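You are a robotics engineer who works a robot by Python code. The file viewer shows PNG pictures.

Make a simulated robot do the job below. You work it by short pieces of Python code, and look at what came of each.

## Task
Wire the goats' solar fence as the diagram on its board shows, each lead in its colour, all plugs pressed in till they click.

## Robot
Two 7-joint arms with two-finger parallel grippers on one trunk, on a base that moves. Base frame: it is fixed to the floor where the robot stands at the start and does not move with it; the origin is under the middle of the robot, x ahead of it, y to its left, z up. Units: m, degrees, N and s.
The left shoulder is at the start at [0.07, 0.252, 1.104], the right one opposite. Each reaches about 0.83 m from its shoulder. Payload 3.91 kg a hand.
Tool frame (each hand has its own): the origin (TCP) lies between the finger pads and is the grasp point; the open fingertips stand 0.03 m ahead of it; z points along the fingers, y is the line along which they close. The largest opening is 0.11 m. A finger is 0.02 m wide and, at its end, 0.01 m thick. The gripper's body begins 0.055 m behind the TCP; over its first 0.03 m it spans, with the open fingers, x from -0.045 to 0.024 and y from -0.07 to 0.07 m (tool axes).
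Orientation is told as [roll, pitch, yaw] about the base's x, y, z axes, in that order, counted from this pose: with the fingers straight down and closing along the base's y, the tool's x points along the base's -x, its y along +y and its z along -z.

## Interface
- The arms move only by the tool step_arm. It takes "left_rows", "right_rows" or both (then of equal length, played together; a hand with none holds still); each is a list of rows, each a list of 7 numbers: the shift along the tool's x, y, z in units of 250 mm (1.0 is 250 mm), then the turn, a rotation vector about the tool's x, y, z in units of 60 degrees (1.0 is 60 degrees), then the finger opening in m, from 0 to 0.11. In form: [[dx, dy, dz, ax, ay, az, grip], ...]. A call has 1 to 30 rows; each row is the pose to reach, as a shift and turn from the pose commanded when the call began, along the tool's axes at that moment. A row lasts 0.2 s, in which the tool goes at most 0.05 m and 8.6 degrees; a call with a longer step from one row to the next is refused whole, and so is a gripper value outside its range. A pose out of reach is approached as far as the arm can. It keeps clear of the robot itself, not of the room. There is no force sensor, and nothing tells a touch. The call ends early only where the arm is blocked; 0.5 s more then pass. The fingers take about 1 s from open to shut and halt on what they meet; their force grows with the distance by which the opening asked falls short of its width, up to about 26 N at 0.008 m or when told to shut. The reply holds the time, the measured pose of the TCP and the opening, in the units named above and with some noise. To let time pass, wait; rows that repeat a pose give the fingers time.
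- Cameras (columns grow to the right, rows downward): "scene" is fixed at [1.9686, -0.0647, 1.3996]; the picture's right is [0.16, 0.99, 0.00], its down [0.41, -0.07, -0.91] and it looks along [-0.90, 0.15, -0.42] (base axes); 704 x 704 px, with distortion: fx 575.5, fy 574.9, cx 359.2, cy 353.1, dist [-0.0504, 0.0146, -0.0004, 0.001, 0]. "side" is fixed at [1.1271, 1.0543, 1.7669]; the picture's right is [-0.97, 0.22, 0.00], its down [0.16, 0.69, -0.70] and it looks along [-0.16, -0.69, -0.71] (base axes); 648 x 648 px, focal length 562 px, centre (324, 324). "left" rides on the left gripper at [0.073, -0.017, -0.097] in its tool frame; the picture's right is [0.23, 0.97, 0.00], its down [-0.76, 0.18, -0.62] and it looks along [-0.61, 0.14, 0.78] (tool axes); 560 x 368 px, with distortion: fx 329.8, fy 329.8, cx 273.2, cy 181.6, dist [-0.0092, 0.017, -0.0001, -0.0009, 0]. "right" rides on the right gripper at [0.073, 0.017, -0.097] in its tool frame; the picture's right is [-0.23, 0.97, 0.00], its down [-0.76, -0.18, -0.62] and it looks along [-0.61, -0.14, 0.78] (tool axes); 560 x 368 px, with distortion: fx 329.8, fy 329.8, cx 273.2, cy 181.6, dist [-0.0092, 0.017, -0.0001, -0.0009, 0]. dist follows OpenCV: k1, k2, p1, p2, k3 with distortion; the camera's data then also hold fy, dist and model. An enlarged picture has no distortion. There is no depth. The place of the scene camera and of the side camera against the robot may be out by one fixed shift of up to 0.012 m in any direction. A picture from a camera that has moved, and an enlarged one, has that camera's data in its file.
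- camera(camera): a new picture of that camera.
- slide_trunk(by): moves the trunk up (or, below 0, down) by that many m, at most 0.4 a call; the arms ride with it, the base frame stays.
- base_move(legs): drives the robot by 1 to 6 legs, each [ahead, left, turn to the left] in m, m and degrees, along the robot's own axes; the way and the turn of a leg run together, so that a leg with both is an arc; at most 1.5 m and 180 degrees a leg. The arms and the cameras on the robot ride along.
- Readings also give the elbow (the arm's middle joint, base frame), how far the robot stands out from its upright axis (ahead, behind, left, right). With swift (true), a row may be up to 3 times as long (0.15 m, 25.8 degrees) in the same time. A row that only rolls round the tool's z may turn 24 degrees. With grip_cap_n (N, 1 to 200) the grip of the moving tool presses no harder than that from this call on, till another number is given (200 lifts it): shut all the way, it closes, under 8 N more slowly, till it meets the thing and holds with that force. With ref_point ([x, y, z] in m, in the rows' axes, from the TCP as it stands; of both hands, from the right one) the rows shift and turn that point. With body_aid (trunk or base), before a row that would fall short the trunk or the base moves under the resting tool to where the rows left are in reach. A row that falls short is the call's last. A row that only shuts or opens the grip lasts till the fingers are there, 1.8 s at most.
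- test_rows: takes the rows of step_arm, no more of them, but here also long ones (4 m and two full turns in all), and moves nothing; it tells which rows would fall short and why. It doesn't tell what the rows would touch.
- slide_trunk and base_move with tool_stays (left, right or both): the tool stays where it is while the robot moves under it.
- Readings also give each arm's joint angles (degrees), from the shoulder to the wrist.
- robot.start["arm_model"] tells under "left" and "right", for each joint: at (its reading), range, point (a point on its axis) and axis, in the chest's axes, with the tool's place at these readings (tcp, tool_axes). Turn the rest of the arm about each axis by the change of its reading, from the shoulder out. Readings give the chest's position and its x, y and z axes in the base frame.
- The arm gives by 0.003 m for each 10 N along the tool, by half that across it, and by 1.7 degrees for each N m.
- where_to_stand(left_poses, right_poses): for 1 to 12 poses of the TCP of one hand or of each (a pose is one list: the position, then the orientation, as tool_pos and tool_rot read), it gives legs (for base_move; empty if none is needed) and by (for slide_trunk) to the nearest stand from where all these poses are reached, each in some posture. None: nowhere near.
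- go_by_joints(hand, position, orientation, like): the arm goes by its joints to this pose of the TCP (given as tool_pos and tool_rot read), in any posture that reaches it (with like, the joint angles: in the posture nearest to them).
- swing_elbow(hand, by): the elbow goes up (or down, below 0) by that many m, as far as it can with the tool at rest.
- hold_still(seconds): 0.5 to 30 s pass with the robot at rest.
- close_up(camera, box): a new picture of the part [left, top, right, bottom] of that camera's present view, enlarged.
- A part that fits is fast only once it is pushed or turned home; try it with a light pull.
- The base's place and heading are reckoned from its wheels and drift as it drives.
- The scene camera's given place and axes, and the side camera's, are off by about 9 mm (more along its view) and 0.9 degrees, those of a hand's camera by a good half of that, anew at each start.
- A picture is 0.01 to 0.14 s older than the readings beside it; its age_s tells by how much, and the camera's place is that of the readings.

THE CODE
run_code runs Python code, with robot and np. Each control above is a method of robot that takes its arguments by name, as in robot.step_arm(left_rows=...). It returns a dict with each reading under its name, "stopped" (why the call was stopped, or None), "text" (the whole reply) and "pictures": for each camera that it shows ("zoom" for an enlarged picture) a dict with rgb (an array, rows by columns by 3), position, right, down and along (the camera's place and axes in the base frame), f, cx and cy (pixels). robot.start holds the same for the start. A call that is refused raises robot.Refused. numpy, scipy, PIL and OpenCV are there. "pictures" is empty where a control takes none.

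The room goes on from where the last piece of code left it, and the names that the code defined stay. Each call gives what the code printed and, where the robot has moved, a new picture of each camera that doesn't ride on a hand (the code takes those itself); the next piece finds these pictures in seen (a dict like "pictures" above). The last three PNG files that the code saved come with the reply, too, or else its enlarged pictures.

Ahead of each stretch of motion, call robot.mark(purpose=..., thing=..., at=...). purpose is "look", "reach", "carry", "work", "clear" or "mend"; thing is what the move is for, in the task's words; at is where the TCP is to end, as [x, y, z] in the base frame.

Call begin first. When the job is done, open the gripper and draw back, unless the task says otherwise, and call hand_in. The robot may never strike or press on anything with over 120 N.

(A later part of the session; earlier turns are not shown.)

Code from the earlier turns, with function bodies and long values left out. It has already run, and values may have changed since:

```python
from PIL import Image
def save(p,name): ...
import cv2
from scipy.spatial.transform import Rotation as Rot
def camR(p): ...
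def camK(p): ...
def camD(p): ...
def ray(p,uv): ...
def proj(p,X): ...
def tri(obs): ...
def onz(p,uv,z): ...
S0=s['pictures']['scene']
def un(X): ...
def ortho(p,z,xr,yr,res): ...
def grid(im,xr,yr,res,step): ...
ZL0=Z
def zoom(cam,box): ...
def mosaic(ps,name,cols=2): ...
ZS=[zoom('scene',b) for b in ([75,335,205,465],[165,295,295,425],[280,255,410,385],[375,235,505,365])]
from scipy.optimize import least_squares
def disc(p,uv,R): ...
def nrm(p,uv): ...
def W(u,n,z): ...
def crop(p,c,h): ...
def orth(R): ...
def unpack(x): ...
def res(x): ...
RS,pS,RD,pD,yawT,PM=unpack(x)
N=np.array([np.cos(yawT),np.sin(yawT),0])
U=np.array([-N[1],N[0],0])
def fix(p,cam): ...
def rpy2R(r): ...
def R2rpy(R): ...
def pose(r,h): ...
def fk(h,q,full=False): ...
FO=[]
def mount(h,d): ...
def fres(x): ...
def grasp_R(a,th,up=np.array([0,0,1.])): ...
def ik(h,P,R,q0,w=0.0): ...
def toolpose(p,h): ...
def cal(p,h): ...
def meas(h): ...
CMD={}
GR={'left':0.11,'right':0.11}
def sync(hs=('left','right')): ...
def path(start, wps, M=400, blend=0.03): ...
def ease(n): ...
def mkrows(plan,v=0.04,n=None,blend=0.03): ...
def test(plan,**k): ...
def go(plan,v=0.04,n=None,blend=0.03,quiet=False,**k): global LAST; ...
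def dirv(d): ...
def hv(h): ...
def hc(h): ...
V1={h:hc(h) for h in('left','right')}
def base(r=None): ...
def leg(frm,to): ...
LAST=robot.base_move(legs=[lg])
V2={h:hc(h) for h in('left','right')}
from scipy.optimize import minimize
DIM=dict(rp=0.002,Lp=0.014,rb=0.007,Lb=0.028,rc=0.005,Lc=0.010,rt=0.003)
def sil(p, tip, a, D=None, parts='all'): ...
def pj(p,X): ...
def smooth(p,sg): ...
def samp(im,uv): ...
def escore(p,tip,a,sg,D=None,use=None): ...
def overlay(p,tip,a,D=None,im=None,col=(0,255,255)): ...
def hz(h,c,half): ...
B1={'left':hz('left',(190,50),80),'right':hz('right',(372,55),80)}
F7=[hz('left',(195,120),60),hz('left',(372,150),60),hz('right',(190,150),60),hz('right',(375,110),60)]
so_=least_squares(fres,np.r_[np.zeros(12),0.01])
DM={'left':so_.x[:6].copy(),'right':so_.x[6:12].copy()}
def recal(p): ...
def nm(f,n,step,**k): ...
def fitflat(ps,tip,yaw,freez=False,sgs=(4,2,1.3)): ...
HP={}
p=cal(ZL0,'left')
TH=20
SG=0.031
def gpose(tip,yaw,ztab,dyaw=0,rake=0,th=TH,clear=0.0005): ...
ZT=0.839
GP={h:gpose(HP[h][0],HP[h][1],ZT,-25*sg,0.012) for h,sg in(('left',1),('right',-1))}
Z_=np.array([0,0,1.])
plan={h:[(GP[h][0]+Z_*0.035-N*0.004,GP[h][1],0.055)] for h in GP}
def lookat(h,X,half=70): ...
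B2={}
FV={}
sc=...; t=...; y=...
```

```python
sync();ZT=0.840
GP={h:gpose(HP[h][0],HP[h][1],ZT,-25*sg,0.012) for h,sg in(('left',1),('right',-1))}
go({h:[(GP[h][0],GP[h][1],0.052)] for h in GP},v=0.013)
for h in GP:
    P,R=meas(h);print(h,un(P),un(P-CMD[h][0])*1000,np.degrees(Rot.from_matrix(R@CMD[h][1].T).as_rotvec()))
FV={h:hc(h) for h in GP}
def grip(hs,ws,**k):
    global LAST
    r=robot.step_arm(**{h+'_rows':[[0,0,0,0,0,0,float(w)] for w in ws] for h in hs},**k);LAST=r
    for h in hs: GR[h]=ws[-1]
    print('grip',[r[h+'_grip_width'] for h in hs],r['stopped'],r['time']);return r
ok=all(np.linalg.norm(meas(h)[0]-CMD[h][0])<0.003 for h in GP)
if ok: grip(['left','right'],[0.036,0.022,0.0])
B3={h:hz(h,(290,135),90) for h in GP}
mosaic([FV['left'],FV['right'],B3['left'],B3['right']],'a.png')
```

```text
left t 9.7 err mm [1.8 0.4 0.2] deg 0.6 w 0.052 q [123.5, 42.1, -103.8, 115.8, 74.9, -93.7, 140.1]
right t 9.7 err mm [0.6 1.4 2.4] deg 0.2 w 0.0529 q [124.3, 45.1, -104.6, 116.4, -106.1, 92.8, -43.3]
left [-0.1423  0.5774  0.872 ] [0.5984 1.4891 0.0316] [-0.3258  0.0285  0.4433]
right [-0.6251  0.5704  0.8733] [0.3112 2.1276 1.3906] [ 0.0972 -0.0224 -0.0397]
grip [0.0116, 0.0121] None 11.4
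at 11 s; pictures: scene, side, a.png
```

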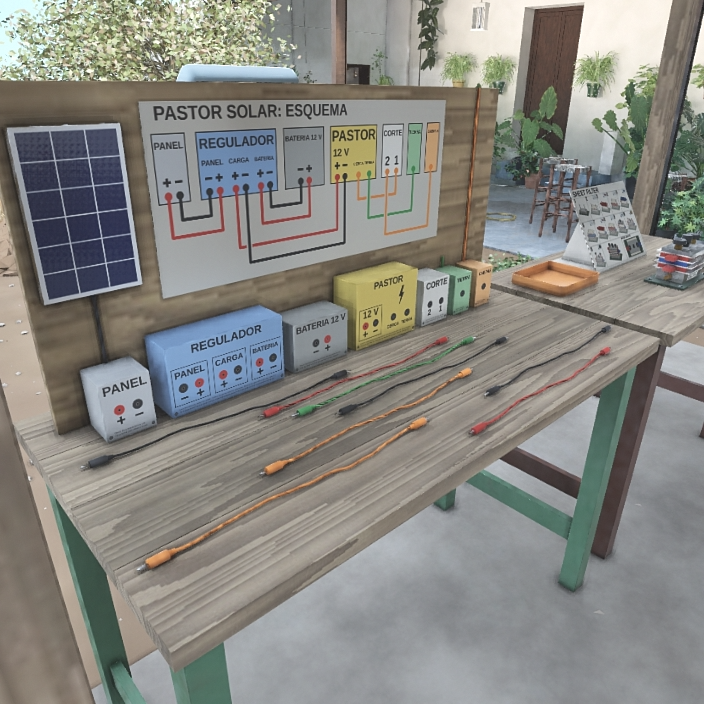

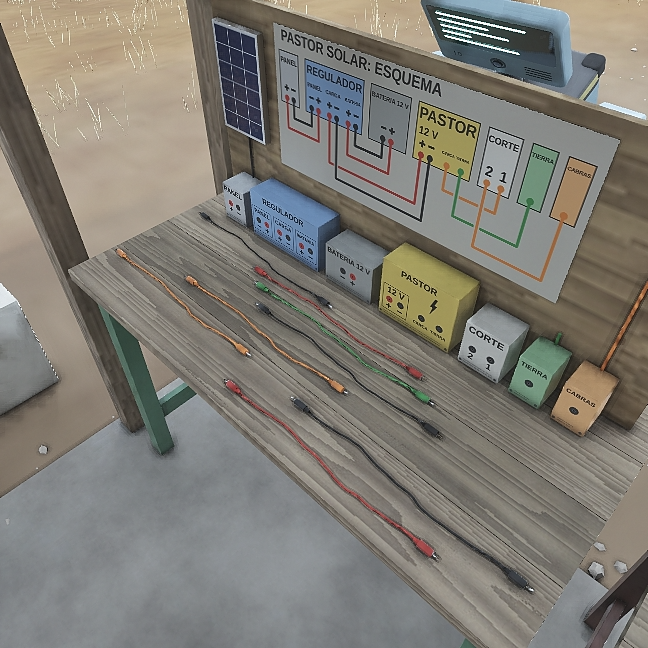

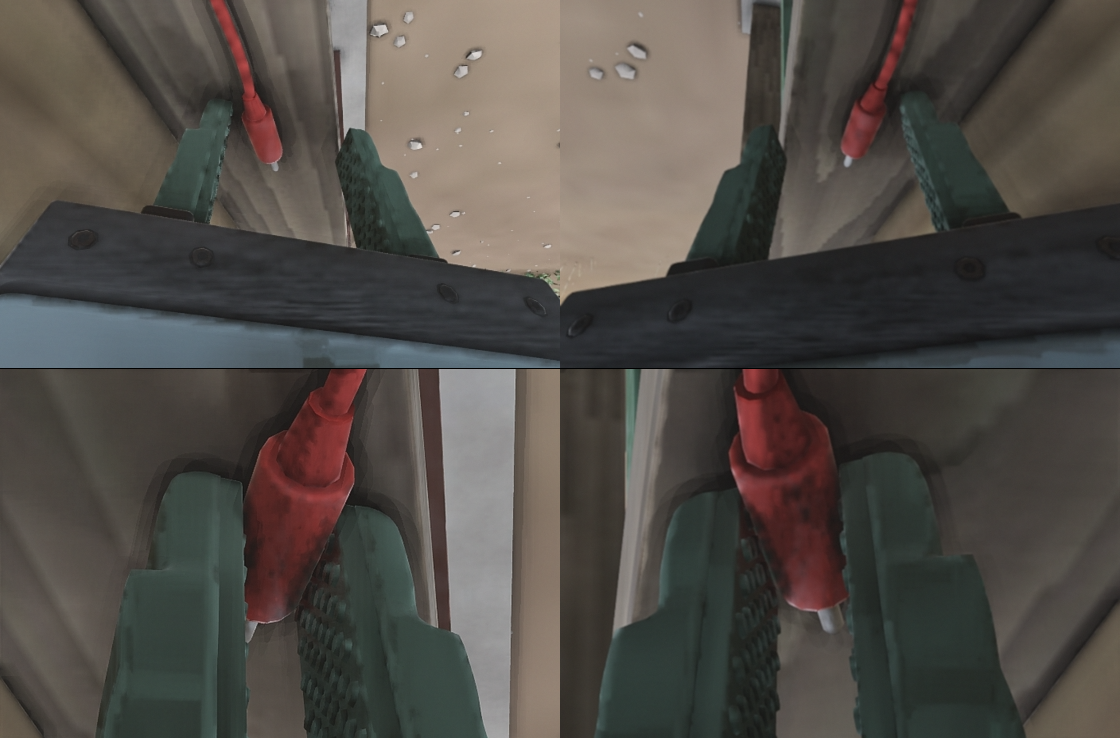

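```python
def toolcam(p):
    h=p['hand'];m,Rm=mount(h,DM[h]);q={k:v for k,v in p.items()};q['position']=m;q['right'],q['down'],q['along']=Rm;return q
def vis_mask(q,P,w=0.012):
    # True where not hidden by a finger (tool frame)
    C=q['position'];ok=np.ones(len(P),bool)
    for t in np.linspace(0.01,0.9,60):
        X=P+(C-P)*t*0.6
        ok&=~((np.abs(X[:,0])<0.0105)&(np.abs(X[:,1])>w/2+0.0004)&(np.abs(X[:,1])<w/2+0.015)&(X[:,2]<0.03)&(X[:,2]>-0.055))
    return ok
def inhand(s_,g,th,y=0,yw=0):
    t=np.radians(th);a=np.array([-np.cos(t),np.tan(np.radians(yw)),np.sin(t)]);a/=np.linalg.norm(a);return np.array([0,y,g])+a*s_,a
def escore2(p,tip,a,sg,mask):
    P,Q,T=sil(p,tip,a);P,Q=P[mask],Q[mask]
    u=pj(p,P);n=pj(p,Q)-u;n/=np.linalg.norm(n,axis=1)[:,None]+1e-9;im=smooth(p,sg)
    d=np.linalg.norm(samp(im,u+n*sg*1.2)-samp(im,u-n*sg*1.2),axis=1);return np.mean(np.sqrt(d+1))
def fithand(p,x0=(0.028,0.0272,20,0,0),pri=(0.008,0.002,6,0.001,2),show=True):
    q=toolcam(p);x0=np.array(x0,float);sc=np.array([1e-3,0.5e-3,2,0.3e-3,1]);pri=np.array(pri);best=None
    for ds in(-0.008,-0.004,0,0.004):
        x=x0+np.array([ds,0,0,0,0])
        for sg in(6,3,1.5):
            def f(d):
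                xx=x+d*sc;tip,a=inhand(*xx);P=sil(q,tip,a)[0]
                if len(P)!=len(m):return 0
                return -escore2(q,tip,a,sg,m)+0.02*np.sum(((xx-x0)/pri)**2)
            m=vis_mask(q,sil(q,*inhand(*x))[0]);o=nm(f,5,sg*0.25);x=x+o.x*sc
        if best is None or o.fun<best[0]:best=(o.fun,x)
    x=best[1];tip,a=inhand(*x);print(p['hand'],'s,g,th,y,yaw',(x*[1e3,1e3,1,1e3,1]).round(1),'tip',(tip*1e3).round(1),'score',round(-best[0],2));return x,overlay(q,tip,a)
B3={h:hz(h,(280 if h=='left' else 278,135),80) for h in GP}
IH={};ims=[]
for h in GP:
    IH[h],im=fithand(B3[h]);ims.append(im);P,R=B3[h]['tool'];tip,a=inhand(*IH[h]);print(un(P),un(P+R@tip),un(R@a))
mosaic([cv2.resize(i,None,fx=1.5,fy=1.5) for i in ims],'a.png')
```

```text
left s,g,th,y,yaw [20.7 26.9 20.2 -0.1  0.6] tip [-19.5   0.1  34.1] score 4.17
[-0.1435  0.5781  0.871 ] [-0.1165  0.5909  0.8455] [ 0.9047  0.426  -0.0079]
right s,g,th,y,yaw [22.  29.5 21.4 -0.1 -0.9] tip [-20.5  -0.4  37.6] score 3.59
[-0.6256  0.5705  0.874 ] [-0.655   0.5835  0.8457] [-0.9166  0.3992 -0.0231]
at 11 s; pictures: a.png
```

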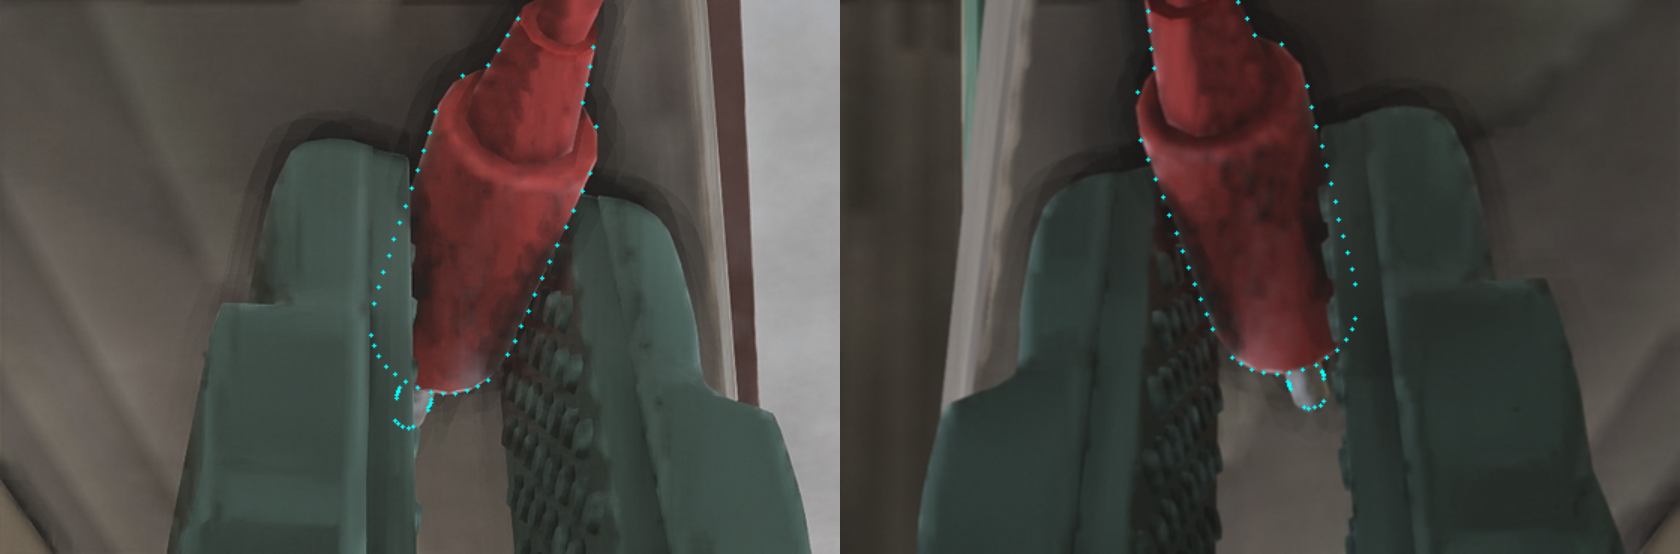

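```python
robot.mark(purpose='mend',thing='grip on the red plugs',at=[float(c) for c in CMD['left'][0]])
def fwd(R): f=-R[:,0].copy();f[2]=0;return f/np.linalg.norm(f)
plan={}
for h,dz in(('left',0.0005),('right',-0.002)):
    P,R=CMD[h];plan[h]=[(P-fwd(R)*(0.031-IH[h][0])+Z_*dz,R,0.021)]
grip(['left','right'],[0.021])
go(plan,n=2)
ims=[]
for h in GP:
    B3[h]=hz(h,(280 if h=='left' else 278,140),80)
    P,R=B3[h]['tool'];tip,a=inhand(0.031,0.0272,20)
    t,y,sc=fitflat([B3[h]],np.r_[(P+R@tip)[:2],0.846],np.degrees(np.arctan2(*(R@a)[1::-1])),False,sgs=(8,4,2))
    print(h,un(P),'tip in tool',R.T@(t-P)*1000,R.T@dirv(y),sc);ims.append(overlay(B3[h],t,dirv(y)))
mosaic(ims,'a.png')
```

```text
grip [0.0208, 0.0209] None 11.9
left t 12.9 err mm [ 2.   0.4 -1.1] deg 0.3 w 0.0209 q [123.1, 40.7, -103.4, 116.4, 75.0, -94.3, 141.6]
right t 12.9 err mm [ 0.8 -0.1  1.7] deg 0.3 w 0.0205 q [123.9, 44.1, -104.5, 117.2, -106.2, 93.2, -41.5]
left [-0.1532  0.5735  0.8716] tip in tool [-25.6867   2.8964  36.3137] [-0.9367  0.1039  0.3342] 3.939663887023926
right [-0.6186  0.5637  0.8718] tip in tool [-25.0884  -2.8403  36.73  ] [-0.9251 -0.1714  0.339 ] 3.706080436706543
at 13 s; pictures: scene, side, a.png
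```

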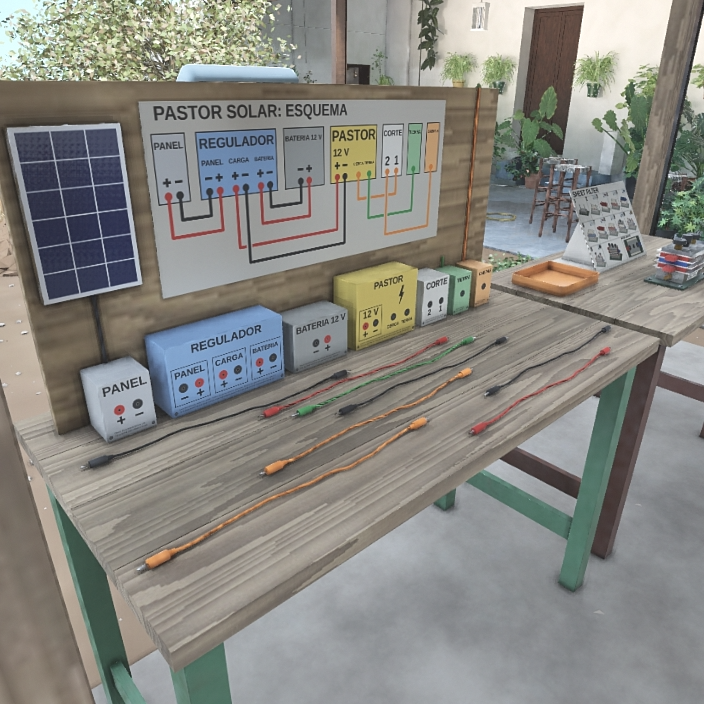

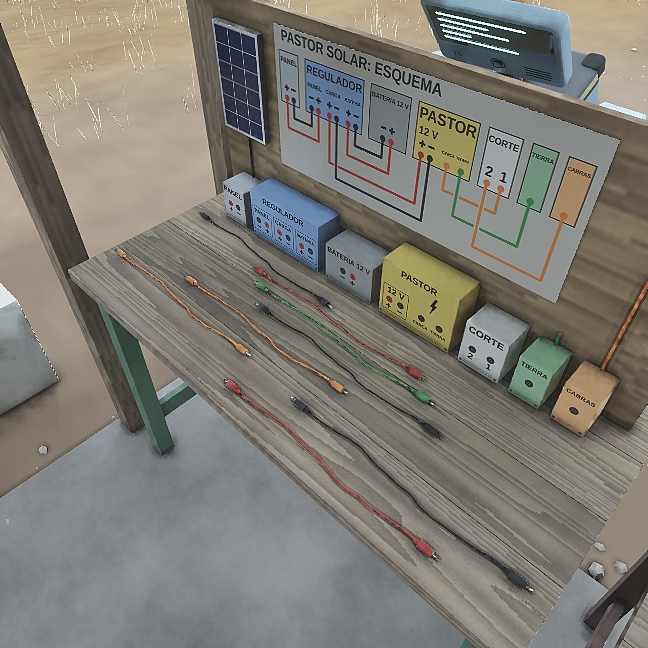

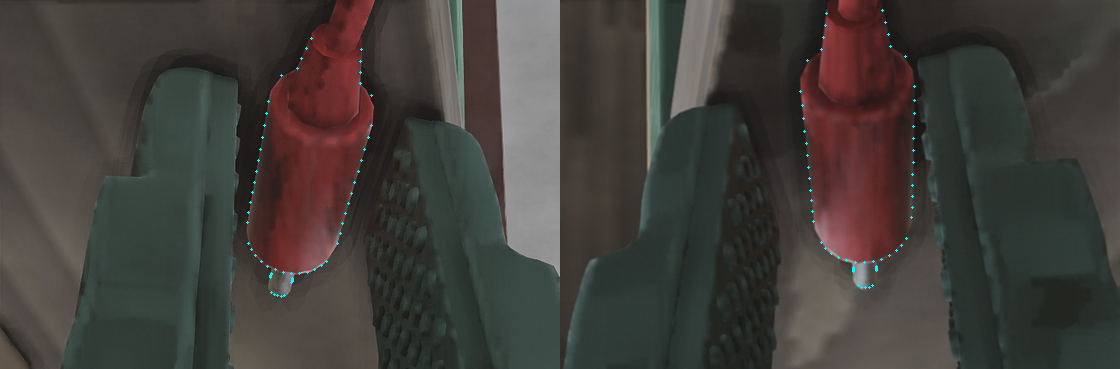

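```python
plan={h:[(CMD[h][0]-fwd(CMD[h][1])*0.003,CMD[h][1],0.021)] for h in GP}
rows=mkrows(plan,n=1)
for k in rows: r0=rows[k][0];rows[k]=[r0,r0[:6]+[0.017],r0[:6]+[0.0]]
LAST=robot.step_arm(**rows)
for h in GP: CMD[h]=plan[h][0][:2];GR[h]=0.0;print(LAST[h+'_grip_width'])
ims=[]
for h in GP:
    B3[h]=hz(h,(280 if h=='left' else 278,140),80)
    IH[h],im=fithand(B3[h],x0=(0.030,0.0272,20,0,0));ims.append(im);P,R=B3[h]['tool'];tip,a=inhand(*IH[h]);print(un(P),un(P+R@tip),un(R@a))
mosaic(ims,'a.png')
```

```text
0.0119
0.0118
left s,g,th,y,yaw [26.3 27.  19.  -0.2 -0.5] tip [-24.8  -0.4  35.5] score 3.88
[-0.1559  0.5718  0.8718] [-0.1244  0.5878  0.8467] [0.8935 0.4489 0.011 ]
right s,g,th,y,yaw [29.7 27.  19.7 -0.1  0.8] tip [-28.    0.4  37.1] score 3.43
[-0.6145  0.5654  0.8711] [-0.6498  0.5819  0.8459] [-0.9046  0.4261  0.0065]
at 14 s; pictures: scene, side, a.png
```

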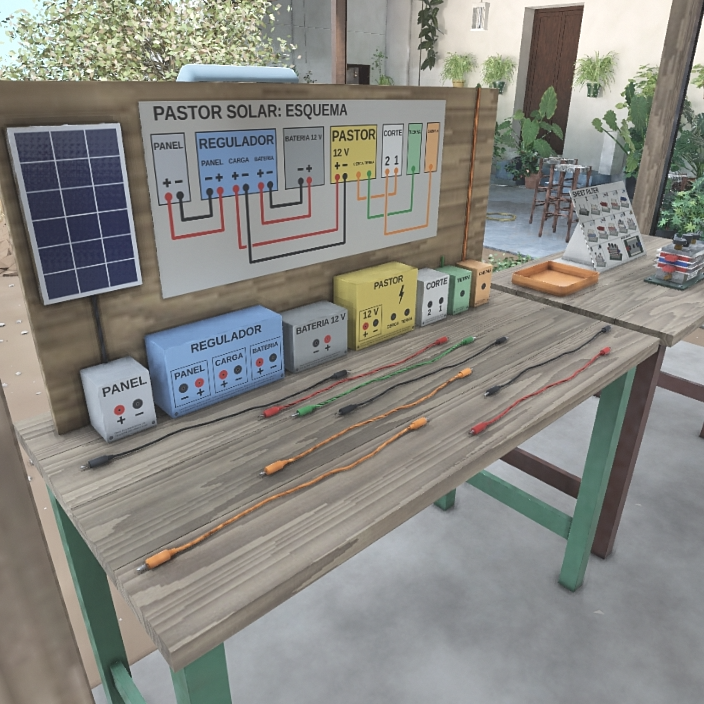

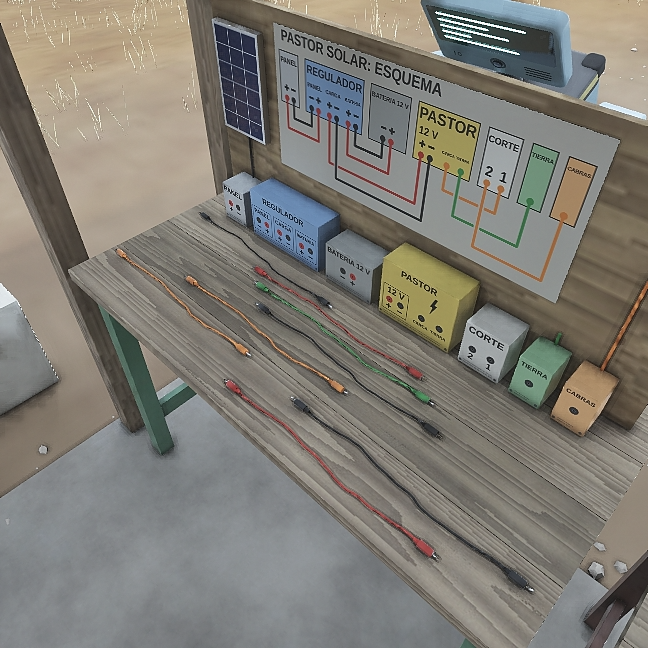

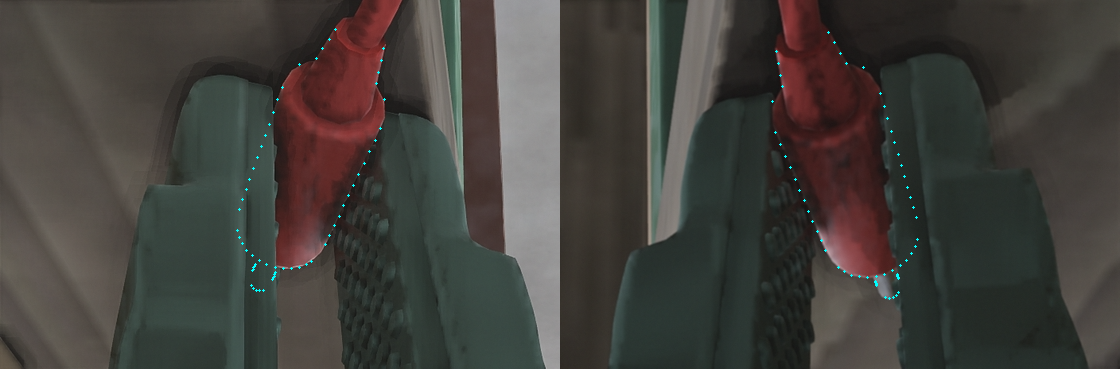

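```python
def gmask(h):
    m=np.ones((368,560),np.uint8)
    if h=='left': cv2.fillPoly(m,[np.array([[0,255],[48,195],[560,272],[560,368],[0,368]])],0)
    else: cv2.fillPoly(m,[np.array([[0,298],[560,200],[560,368],[0,368]])],0)
    return m
def floormap(ps,xr,yr,res,z=0):
    out=None
    for p in ps:
        q=dict(p);im=np.array(p['rgb']).copy()
        if 'hand' in p: im=im*gmask(p['hand'])[...,None]
        q['rgb']=im;o=ortho(q,z,xr,yr,res)
        out=o if out is None else np.where(o.min(2,keepdims=True)>8,o,out)
    return grid(out,xr,yr,res,0.5)
FV={h:hc(h) for h in GP}
xr=(-4.5,4);yr=(-2.5,3)
Image.fromarray(floormap([V1['left'],V1['right'],V2['left'],V2['right']],xr,yr,0.007)).save('a.png')
mosaic([hz('left',(440,180),120),hz('right',(120,190),120)],'b.png')
```

```text
at 14 s; pictures: a.png, b.png
```

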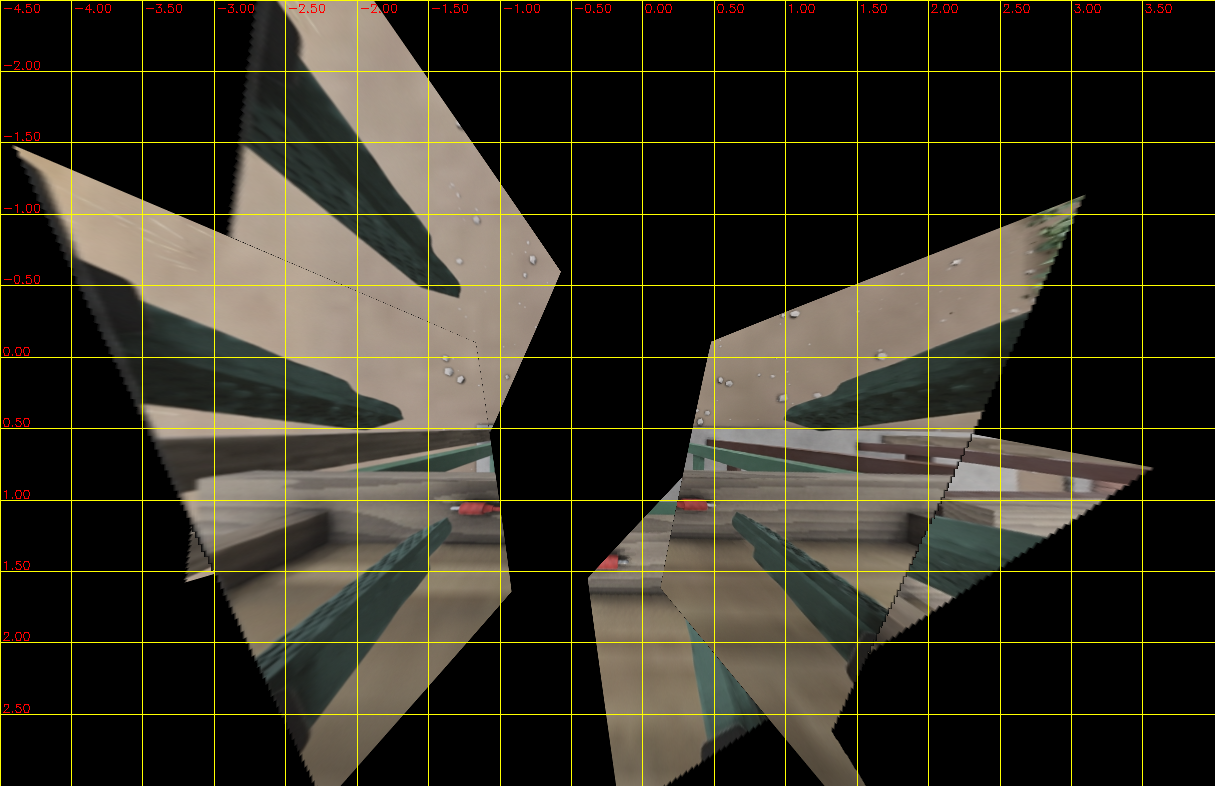

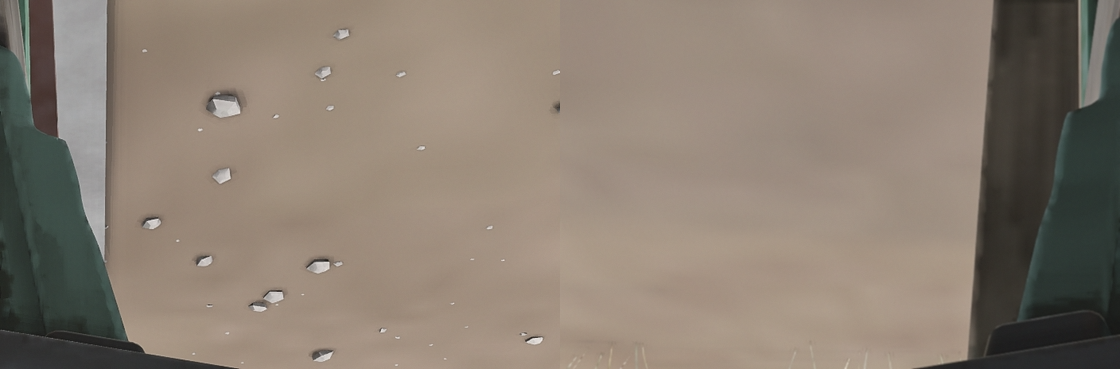

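```python
def RB(b=None):
    b=base() if b is None else b;return np.array([b[0],b[1],0]),Rot.from_euler('z',b[2],degrees=True).as_matrix()
o,Rb=RB()
plan={}
for h,sg in(('left',1),('right',-1)):
    P,R=CMD[h]
    plan[h]=[(P+Z_*0.05-N*0.015-sg*U*0.012,R,0.0),(o+Rb@np.array([0.425,sg*0.19,0.99]),Rb@grasp_R(dirv(sg*45),25),0.0),(o+Rb@np.array([0.42,sg*0.135,1.07]),Rb@grasp_R(dirv(0),38),0.0)]
r=test(plan,v=0.035)
if r.get('every row is in reach') is not None or 'every row' in r['text']:
    robot.mark(purpose='carry',thing='red lead',at=[float(c) for c in plan['left'][-1][0]])
    go(plan,v=0.035);print(LAST['text'])
    ims=[]
    for h in GP:
        B3[h]=hz(h,(280 if h=='left' else 278,140),80);x,im=fithand(B3[h],x0=IH[h]);ims.append(im)
    mosaic([hc('left'),hc('right')]+ims,'a.png')
```

```text
every row is in reach
left t 17.5 err mm [ 4.   1.8 -0.5] deg 0.3 w 0.0117 q [145.5, 39.7, -89.9, 137.1, 77.9, -91.5, 97.2]
right t 17.5 err mm [-0.1 -0.   0.7] deg 0.3 w 0.0116 q [145.8, 40.3, -89.6, 138.2, -101.5, 92.1, -82.0]
time: 17.5
left_tool_pos: [0.5708, 0.0864, 1.0695]
left_tool_rot: [-0.3, -38.1, 31.9]
left_grip_width: 0.0117
left_joint angles: [145.5, 39.7, -89.9, 137.1, 77.9, -91.5, 97.2]
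left_elbow: [0.3148, 0.2902, 1.2241]
right_tool_pos: [0.7086, -0.1452, 1.0707]
right_tool_rot: [0.0, -38.3, 31.7]
right_grip_width: 0.0116
right_joint angles: [145.8, 40.3, -89.6, 138.2, -101.5, 92.1, -82.0]
right_elbow: [0.7816, -0.4608, 1.2251]
left joints allow a turn about the tool's z of: [270.0, -80.0]
right joints allow a turn about the tool's z of: [260.0, -90.0]
trunk travel left (down, up): [-0.367, 0.147]
robot x, y, heading: [0.2804, -0.251, 31.7]
stands out: [0.453, 0.302, 0.504, 0.506]
chest position: [0.3224, -0.2239, 1.1124]
chest axes: [[0.7381, 0.4604, -0.4932], [-0.5293, 0.8484, -0.0001], [0.4184, 0.2611, 0.8699]]
left s,g,th,y,yaw [27.7 28.9 15.6 -0.1 -2.1] tip [-26.7  -1.1  36.4] score 3.57
right s,g,th,y,yaw [30.6 28.3 18.7 -0.2  0.5] tip [-29.    0.   38.1] score 3.28
at 17 s; pictures: scene, side, a.png
```

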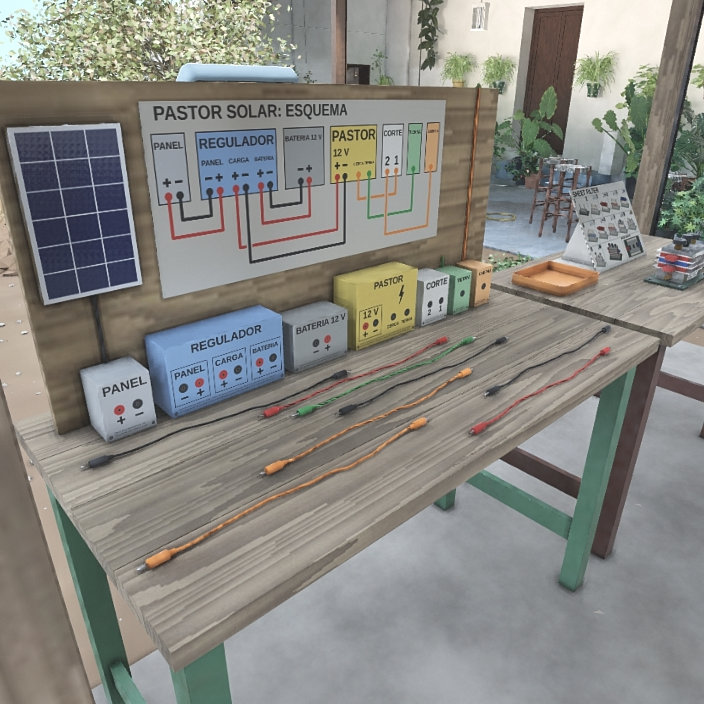

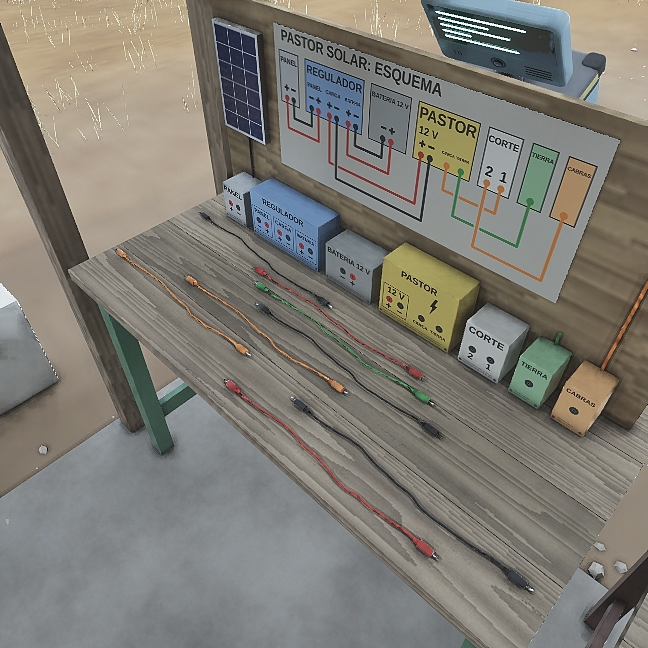

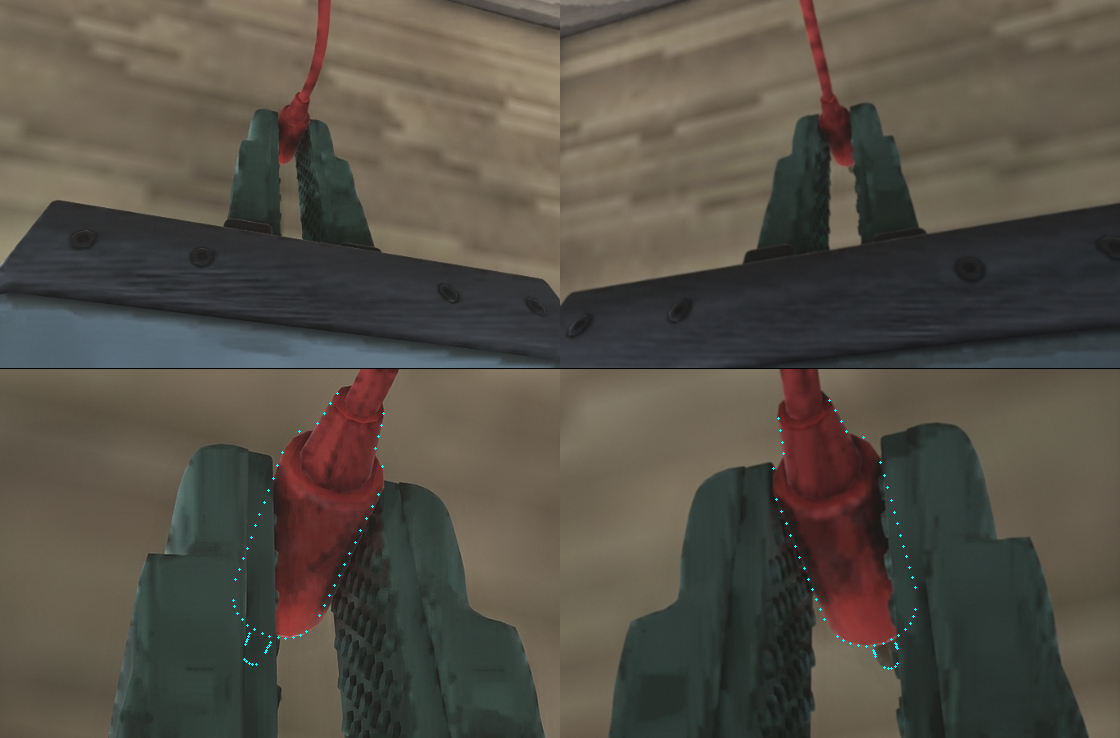

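```python
HN=np.degrees(yawT)
def bp(u,n,hd): return np.r_[W(u,n,0)[:2],HN+hd]
def arc(frm,lg,k=30):
    out=[]
    for t in np.linspace(0,1,k):
        th=np.radians(lg[2])*t;V=np.eye(2) if abs(th)<1e-6 else np.array([[np.sin(th),np.cos(th)-1],[1-np.cos(th),np.sin(th)]])/th
        a=np.radians(frm[2]);d=np.array([[np.cos(a),-np.sin(a)],[np.sin(a),np.cos(a)]])@V@np.array(lg[:2])*t;out.append([frm[0]+d[0],frm[1]+d[1],frm[2]+lg[2]*t])
    return np.array(out)
FOOT=np.array([[0.46,0.19],[0.46,-0.19],[0.40,0.40],[0.40,-0.40],[0.33,0.51],[0.33,-0.51],[0.2,0.51],[0.2,-0.51],[-0.3,0.3],[-0.3,-0.3],[0,0.4],[0,-0.4],[0.46,0]])
OBS={'table':(-0.995,0.31,0.555,1.175),'postB':(-1.15,-1.05,0.49,0.6),'postF':(-1.15,-1.05,1.08,1.2),'table2':(0.37,1.8,0.5,1.2)}
def clearance(frm,lgs):
    out={k:9 for k in OBS}
    for lg in lgs:
        A=arc(frm,lg);frm=A[-1]
        for b in A:
            o,R=RB(b);P=o+np.c_[FOOT,np.zeros(len(FOOT))]@R.T;u=P@U;n=P@N
            for k,(u0,u1,n0,n1) in OBS.items(): out[k]=min(out[k],np.hypot(np.maximum(0,np.maximum(u0-u,u-u1)),np.maximum(0,np.maximum(n0-n,n-n1))).min())
    return {k:round(float(v),2) for k,v in out.items()}
def drive(tgs,do=True,**k):
    global LAST
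    frm=base();lgs=[]
    for t in tgs: lgs.append(leg(frm,t));frm=t
    print(np.round(lgs,3),clearance(base(),lgs))
    if do:
        LAST=robot.base_move(legs=lgs,**k);b=base();print('at',un([b[0],b[1],0])[:2],round((b[2]-HN+180)%360-180,1),LAST['stopped'],LAST['time']);sync()
robot.mark(purpose='carry',thing='red lead, round the table to the front',at=[float(c) for c in W(-0.8,0.9,1.07)])
drive([bp(-0.95,-0.2,-75)])
NV=[hc('left'),hc('right')]
mosaic([np.array(p['rgb'])[::-1,::-1] for p in NV],'a.png')
xr=(-5,1);yr=(-2,4)
Image.fromarray(floormap(NV,xr,yr,0.008)).save('b.png')
```

```text
[[  0.14   -0.69  -73.444]] {'table': 0.0, 'postB': 0.04, 'postF': 0.57, 'table2': 0.24}
at [-0.6493  0.0729] -30.7 stopped in leg 1: the robot was blocked (the scanner: something stands in an arm's way); the commanded pose is now the measured one 24.7
at 25 s; pictures: scene, side, a.png, b.png
```

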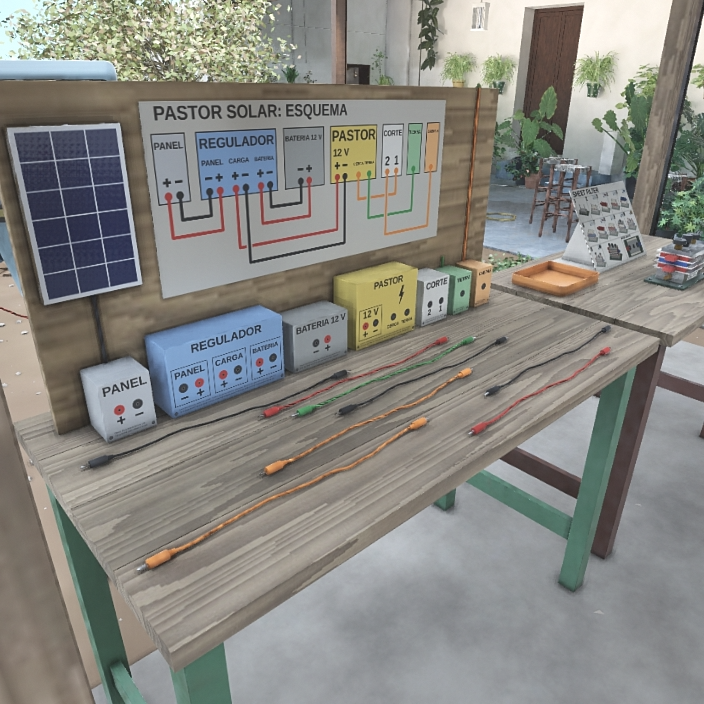

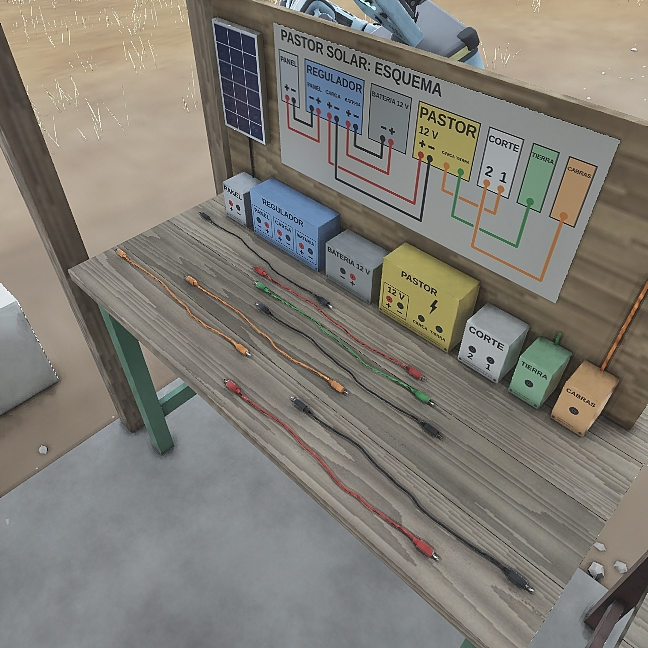

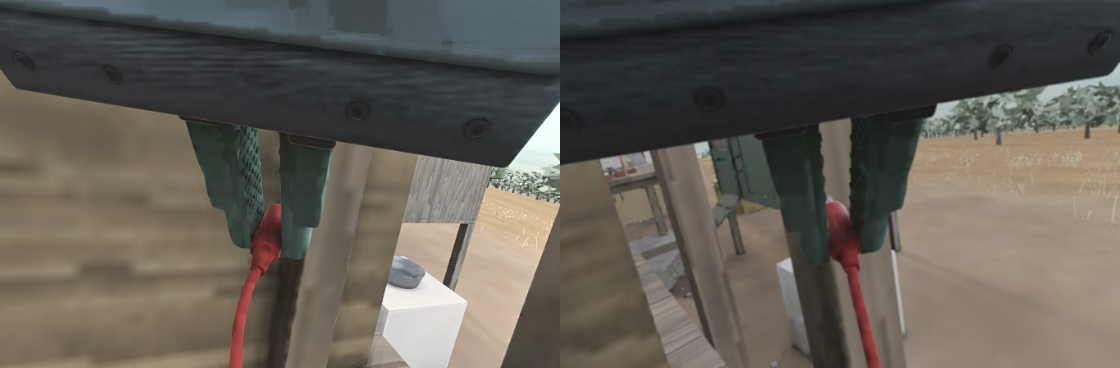

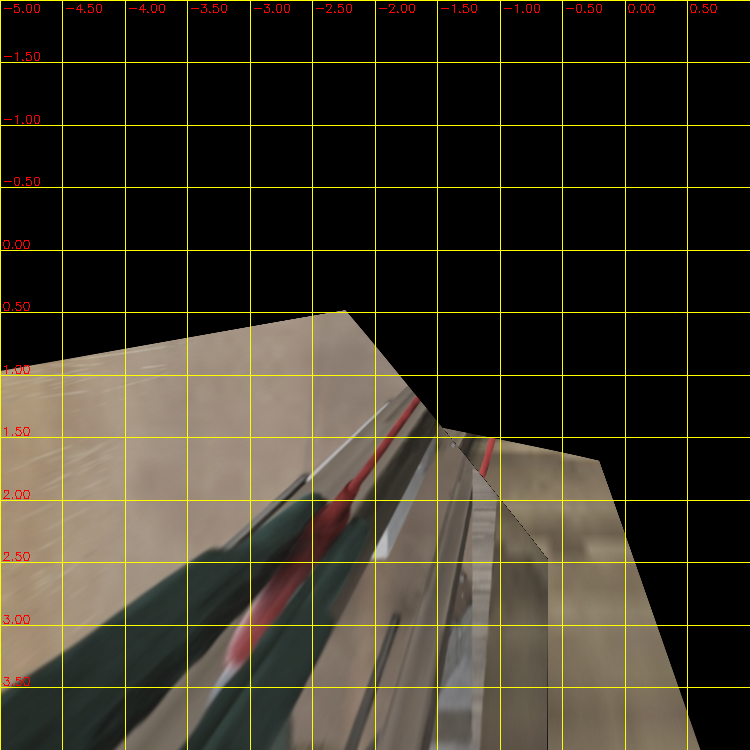

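```python
print(LAST['text'])
print(un(LAST['left_elbow']),un(LAST['left_tool_pos']),un(LAST['right_tool_pos']))
ZA=[hz('left',(120,110),125),hz('right',(420,110),140),hz('right',(250,110),125),hz('right',(100,170),110)]
mosaic([cv2.resize(np.array(p['rgb'])[::-1,::-1],None,fx=1.4,fy=1.4) for p in ZA],'a.png')
```

```text
time: 24.7
left_tool_pos: [0.8355, -0.3509, 1.0699]
left_tool_rot: [-0.2, -38.1, 2.6]
left_grip_width: 0.0117
left_joint angles: [145.4, 39.5, -89.9, 137.0, 77.9, -91.5, 97.3]
left_elbow: [0.7101, -0.0467, 1.2218]
right_tool_pos: [0.8425, -0.6185, 1.0715]
right_tool_rot: [0.0, -38.1, 2.4]
right_grip_width: 0.0116
right_joint angles: [145.8, 40.2, -89.6, 138.2, -101.4, 92.1, -81.9]
right_elbow: [0.751, -0.933, 1.226]
trunk travel left (down, up): [-0.367, 0.147]
robot x, y, heading: [0.417, -0.503, 2.6]
stands out: [0.453, 0.302, 0.503, 0.506]
chest position: [0.4699, -0.499, 1.1136]
chest axes: [[0.869, 0.0406, -0.4931], [-0.0466, 0.9989, 0.0], [0.4926, 0.023, 0.87]]
stopped in leg 1: the robot was blocked (the scanner: something stands in an arm's way); the commanded pose is now the measured one
[-0.4285  0.5682  1.2218] [-0.7516  0.5062  1.0699] [-0.9792  0.3654  1.0715]
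at 25 s; pictures: a.png
```

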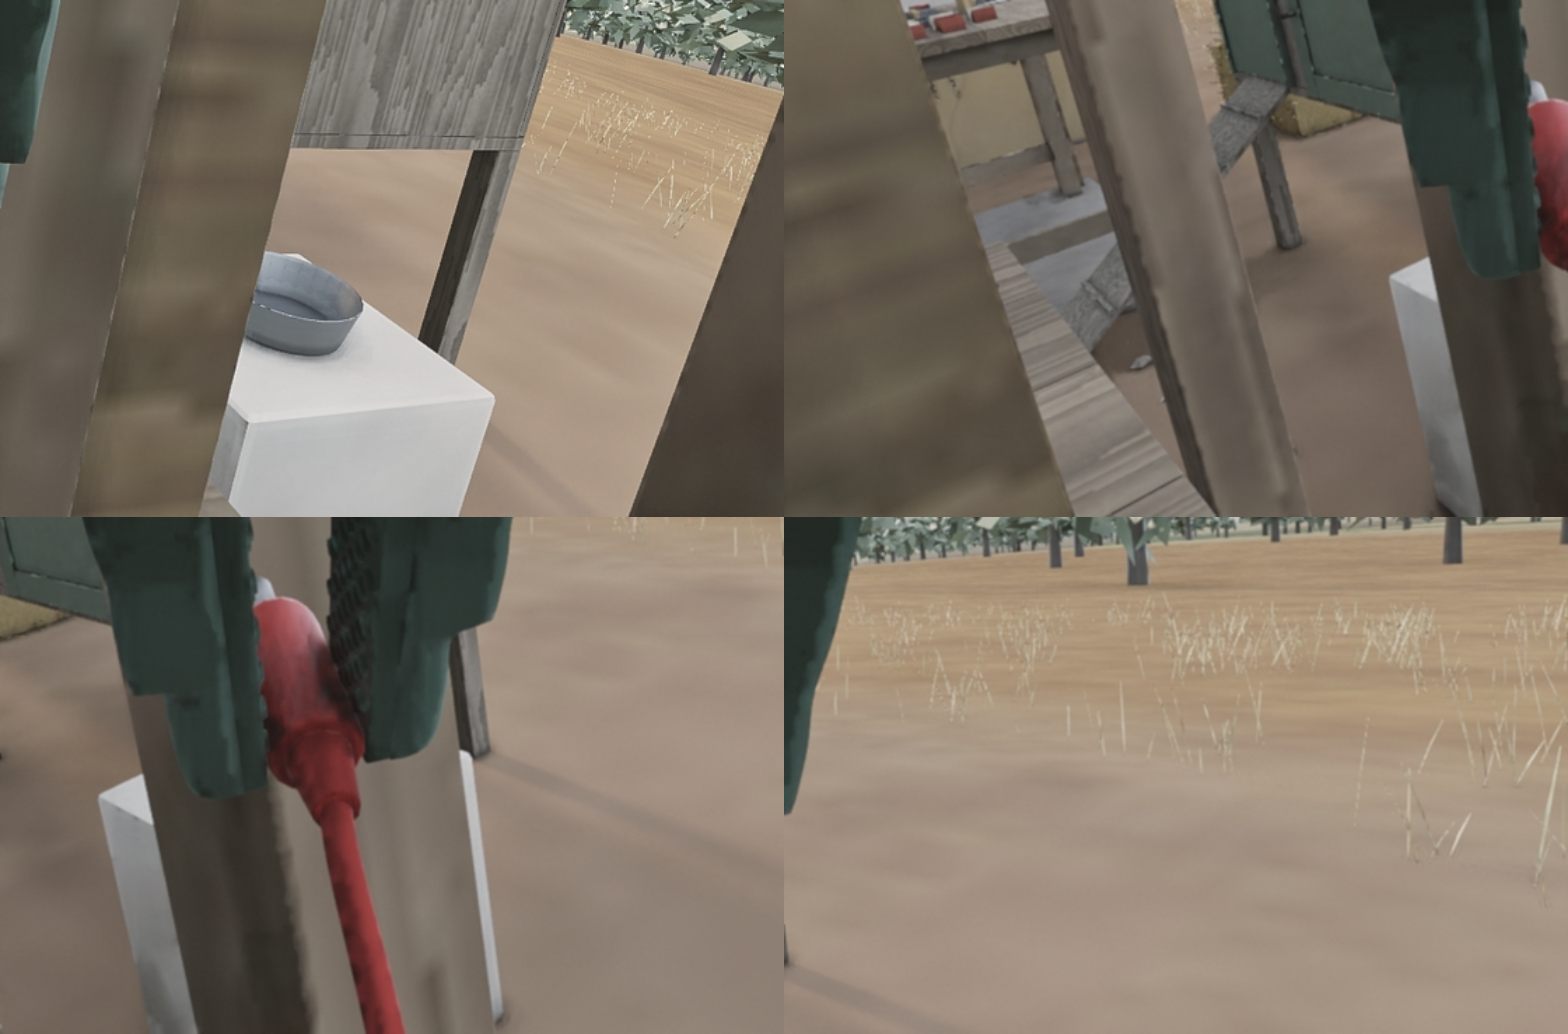

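```python
def zpt(p,x,y,ox=0,oy=0):
    h,w=p['rgb'].shape[:2];return np.array([w-1-(x-ox)/1.4,h-1-(y-oy)/1.4])
for n,k,x,y in(('hen leg far',1,1290,248),('ramp foot',1,1085,352),('table3 leg',1,1070,195),('slab corner',1,1098,183),('bale',1,1300,137),('block foot',1,1455,515),('hen leg near',2,480,757),('block foot2',2,498,1022)):
    print(n,un(onz(ZA[k],zpt(ZA[k],x,y,784*(k%2),517*(k//2)),0)))
SC=fix(S0,'scene')
for n,uv in(('low plants',(510,270)),('stool',(540,238)),('patio edge',(485,252)),('slab right',(690,320)),('t2 leg',(602,557)),('t leg',(570,588))): print(n,un(onz(SC,uv,0)))
for n,uv in(('t2 far',(665,238)),('t2 near corner',(670,337)),('t2 back',(480,280))): print(n,un(onz(SC,uv,0.875)))
mosaic([zoom('scene',[470,120,704,354]),zoom('scene',[560,300,704,444])],'a.png')
xr=(0,6);yr=(-4,2)
Image.fromarray(floormap([SC],xr,yr,0.008)).save('b.png')
```

```text
hen leg far [-1.823   2.9196  0.    ]
ramp foot [-1.2188  2.8194  0.    ]
table3 leg [-1.5127  4.3077  0.    ]
slab corner [-1.6261  4.3454  0.    ]
bale [-2.3554  4.0096  0.    ]
block foot [-1.5091  1.5406  0.    ]
hen leg near [-2.543  1.789  0.   ]
block foot2 [-1.8802  1.2048  0.    ]
low plants [ 3.0626 -0.9783  0.    ]
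stool [ 4.3251 -1.4468  0.    ]
patio edge [ 3.3899 -1.4744  0.    ]
slab right [3.0167 0.5108 0.    ]
t2 leg [0.4445 1.1285 0.    ]
t leg [0.2442 1.1222 0.    ]
t2 far [1.3187 0.7915 0.875 ]
t2 near corner [0.2565 1.2095 0.875 ]
t2 back [0.2697 0.6467 0.875 ]
at 25 s; pictures: a.png, b.png
```

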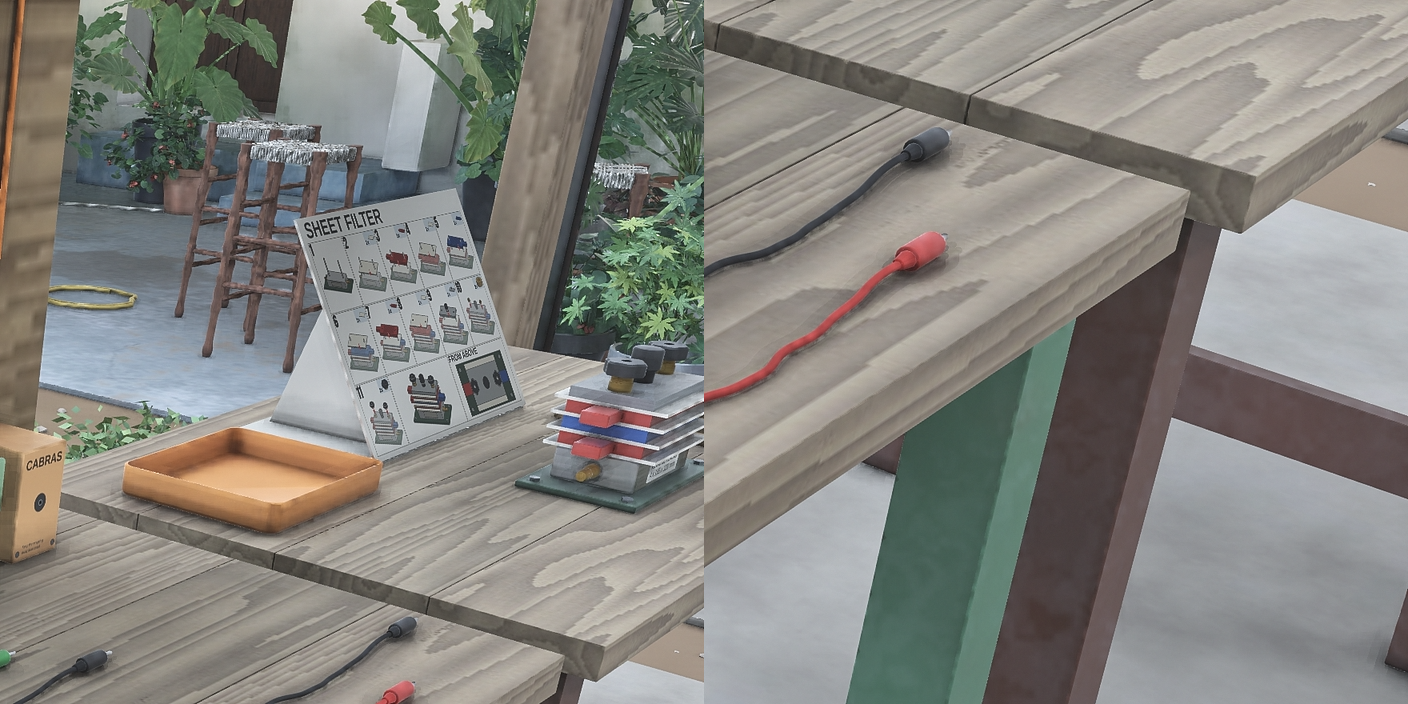

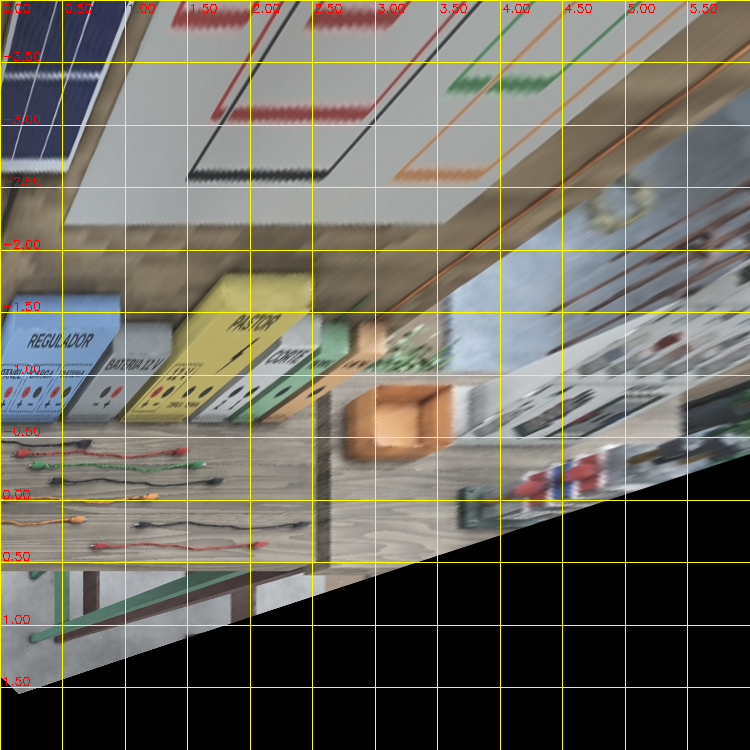

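```python
za=zoom('scene',[644,360,704,440]);zb=zoom('scene',[600,0,704,260])
mosaic([za,zb],'a.png')
a=cv2.resize(np.array(V1['left']['rgb'])[100:330,330:560][::-1,::-1],None,fx=3.5,fy=3.5,interpolation=cv2.INTER_CUBIC)
b=cv2.resize(np.array(V2['left']['rgb'])[60:290,280:510][::-1,::-1],None,fx=3.5,fy=3.5,interpolation=cv2.INTER_CUBIC)
mosaic([a,b],'b.png')
print(un(onz(SC,(698,411),0)),un(onz(SC,(692,412),0)))
```

```text
[1.7248 0.9974 0.    ] [1.6918 0.9806 0.    ]
at 25 s; pictures: a.png, b.png
```

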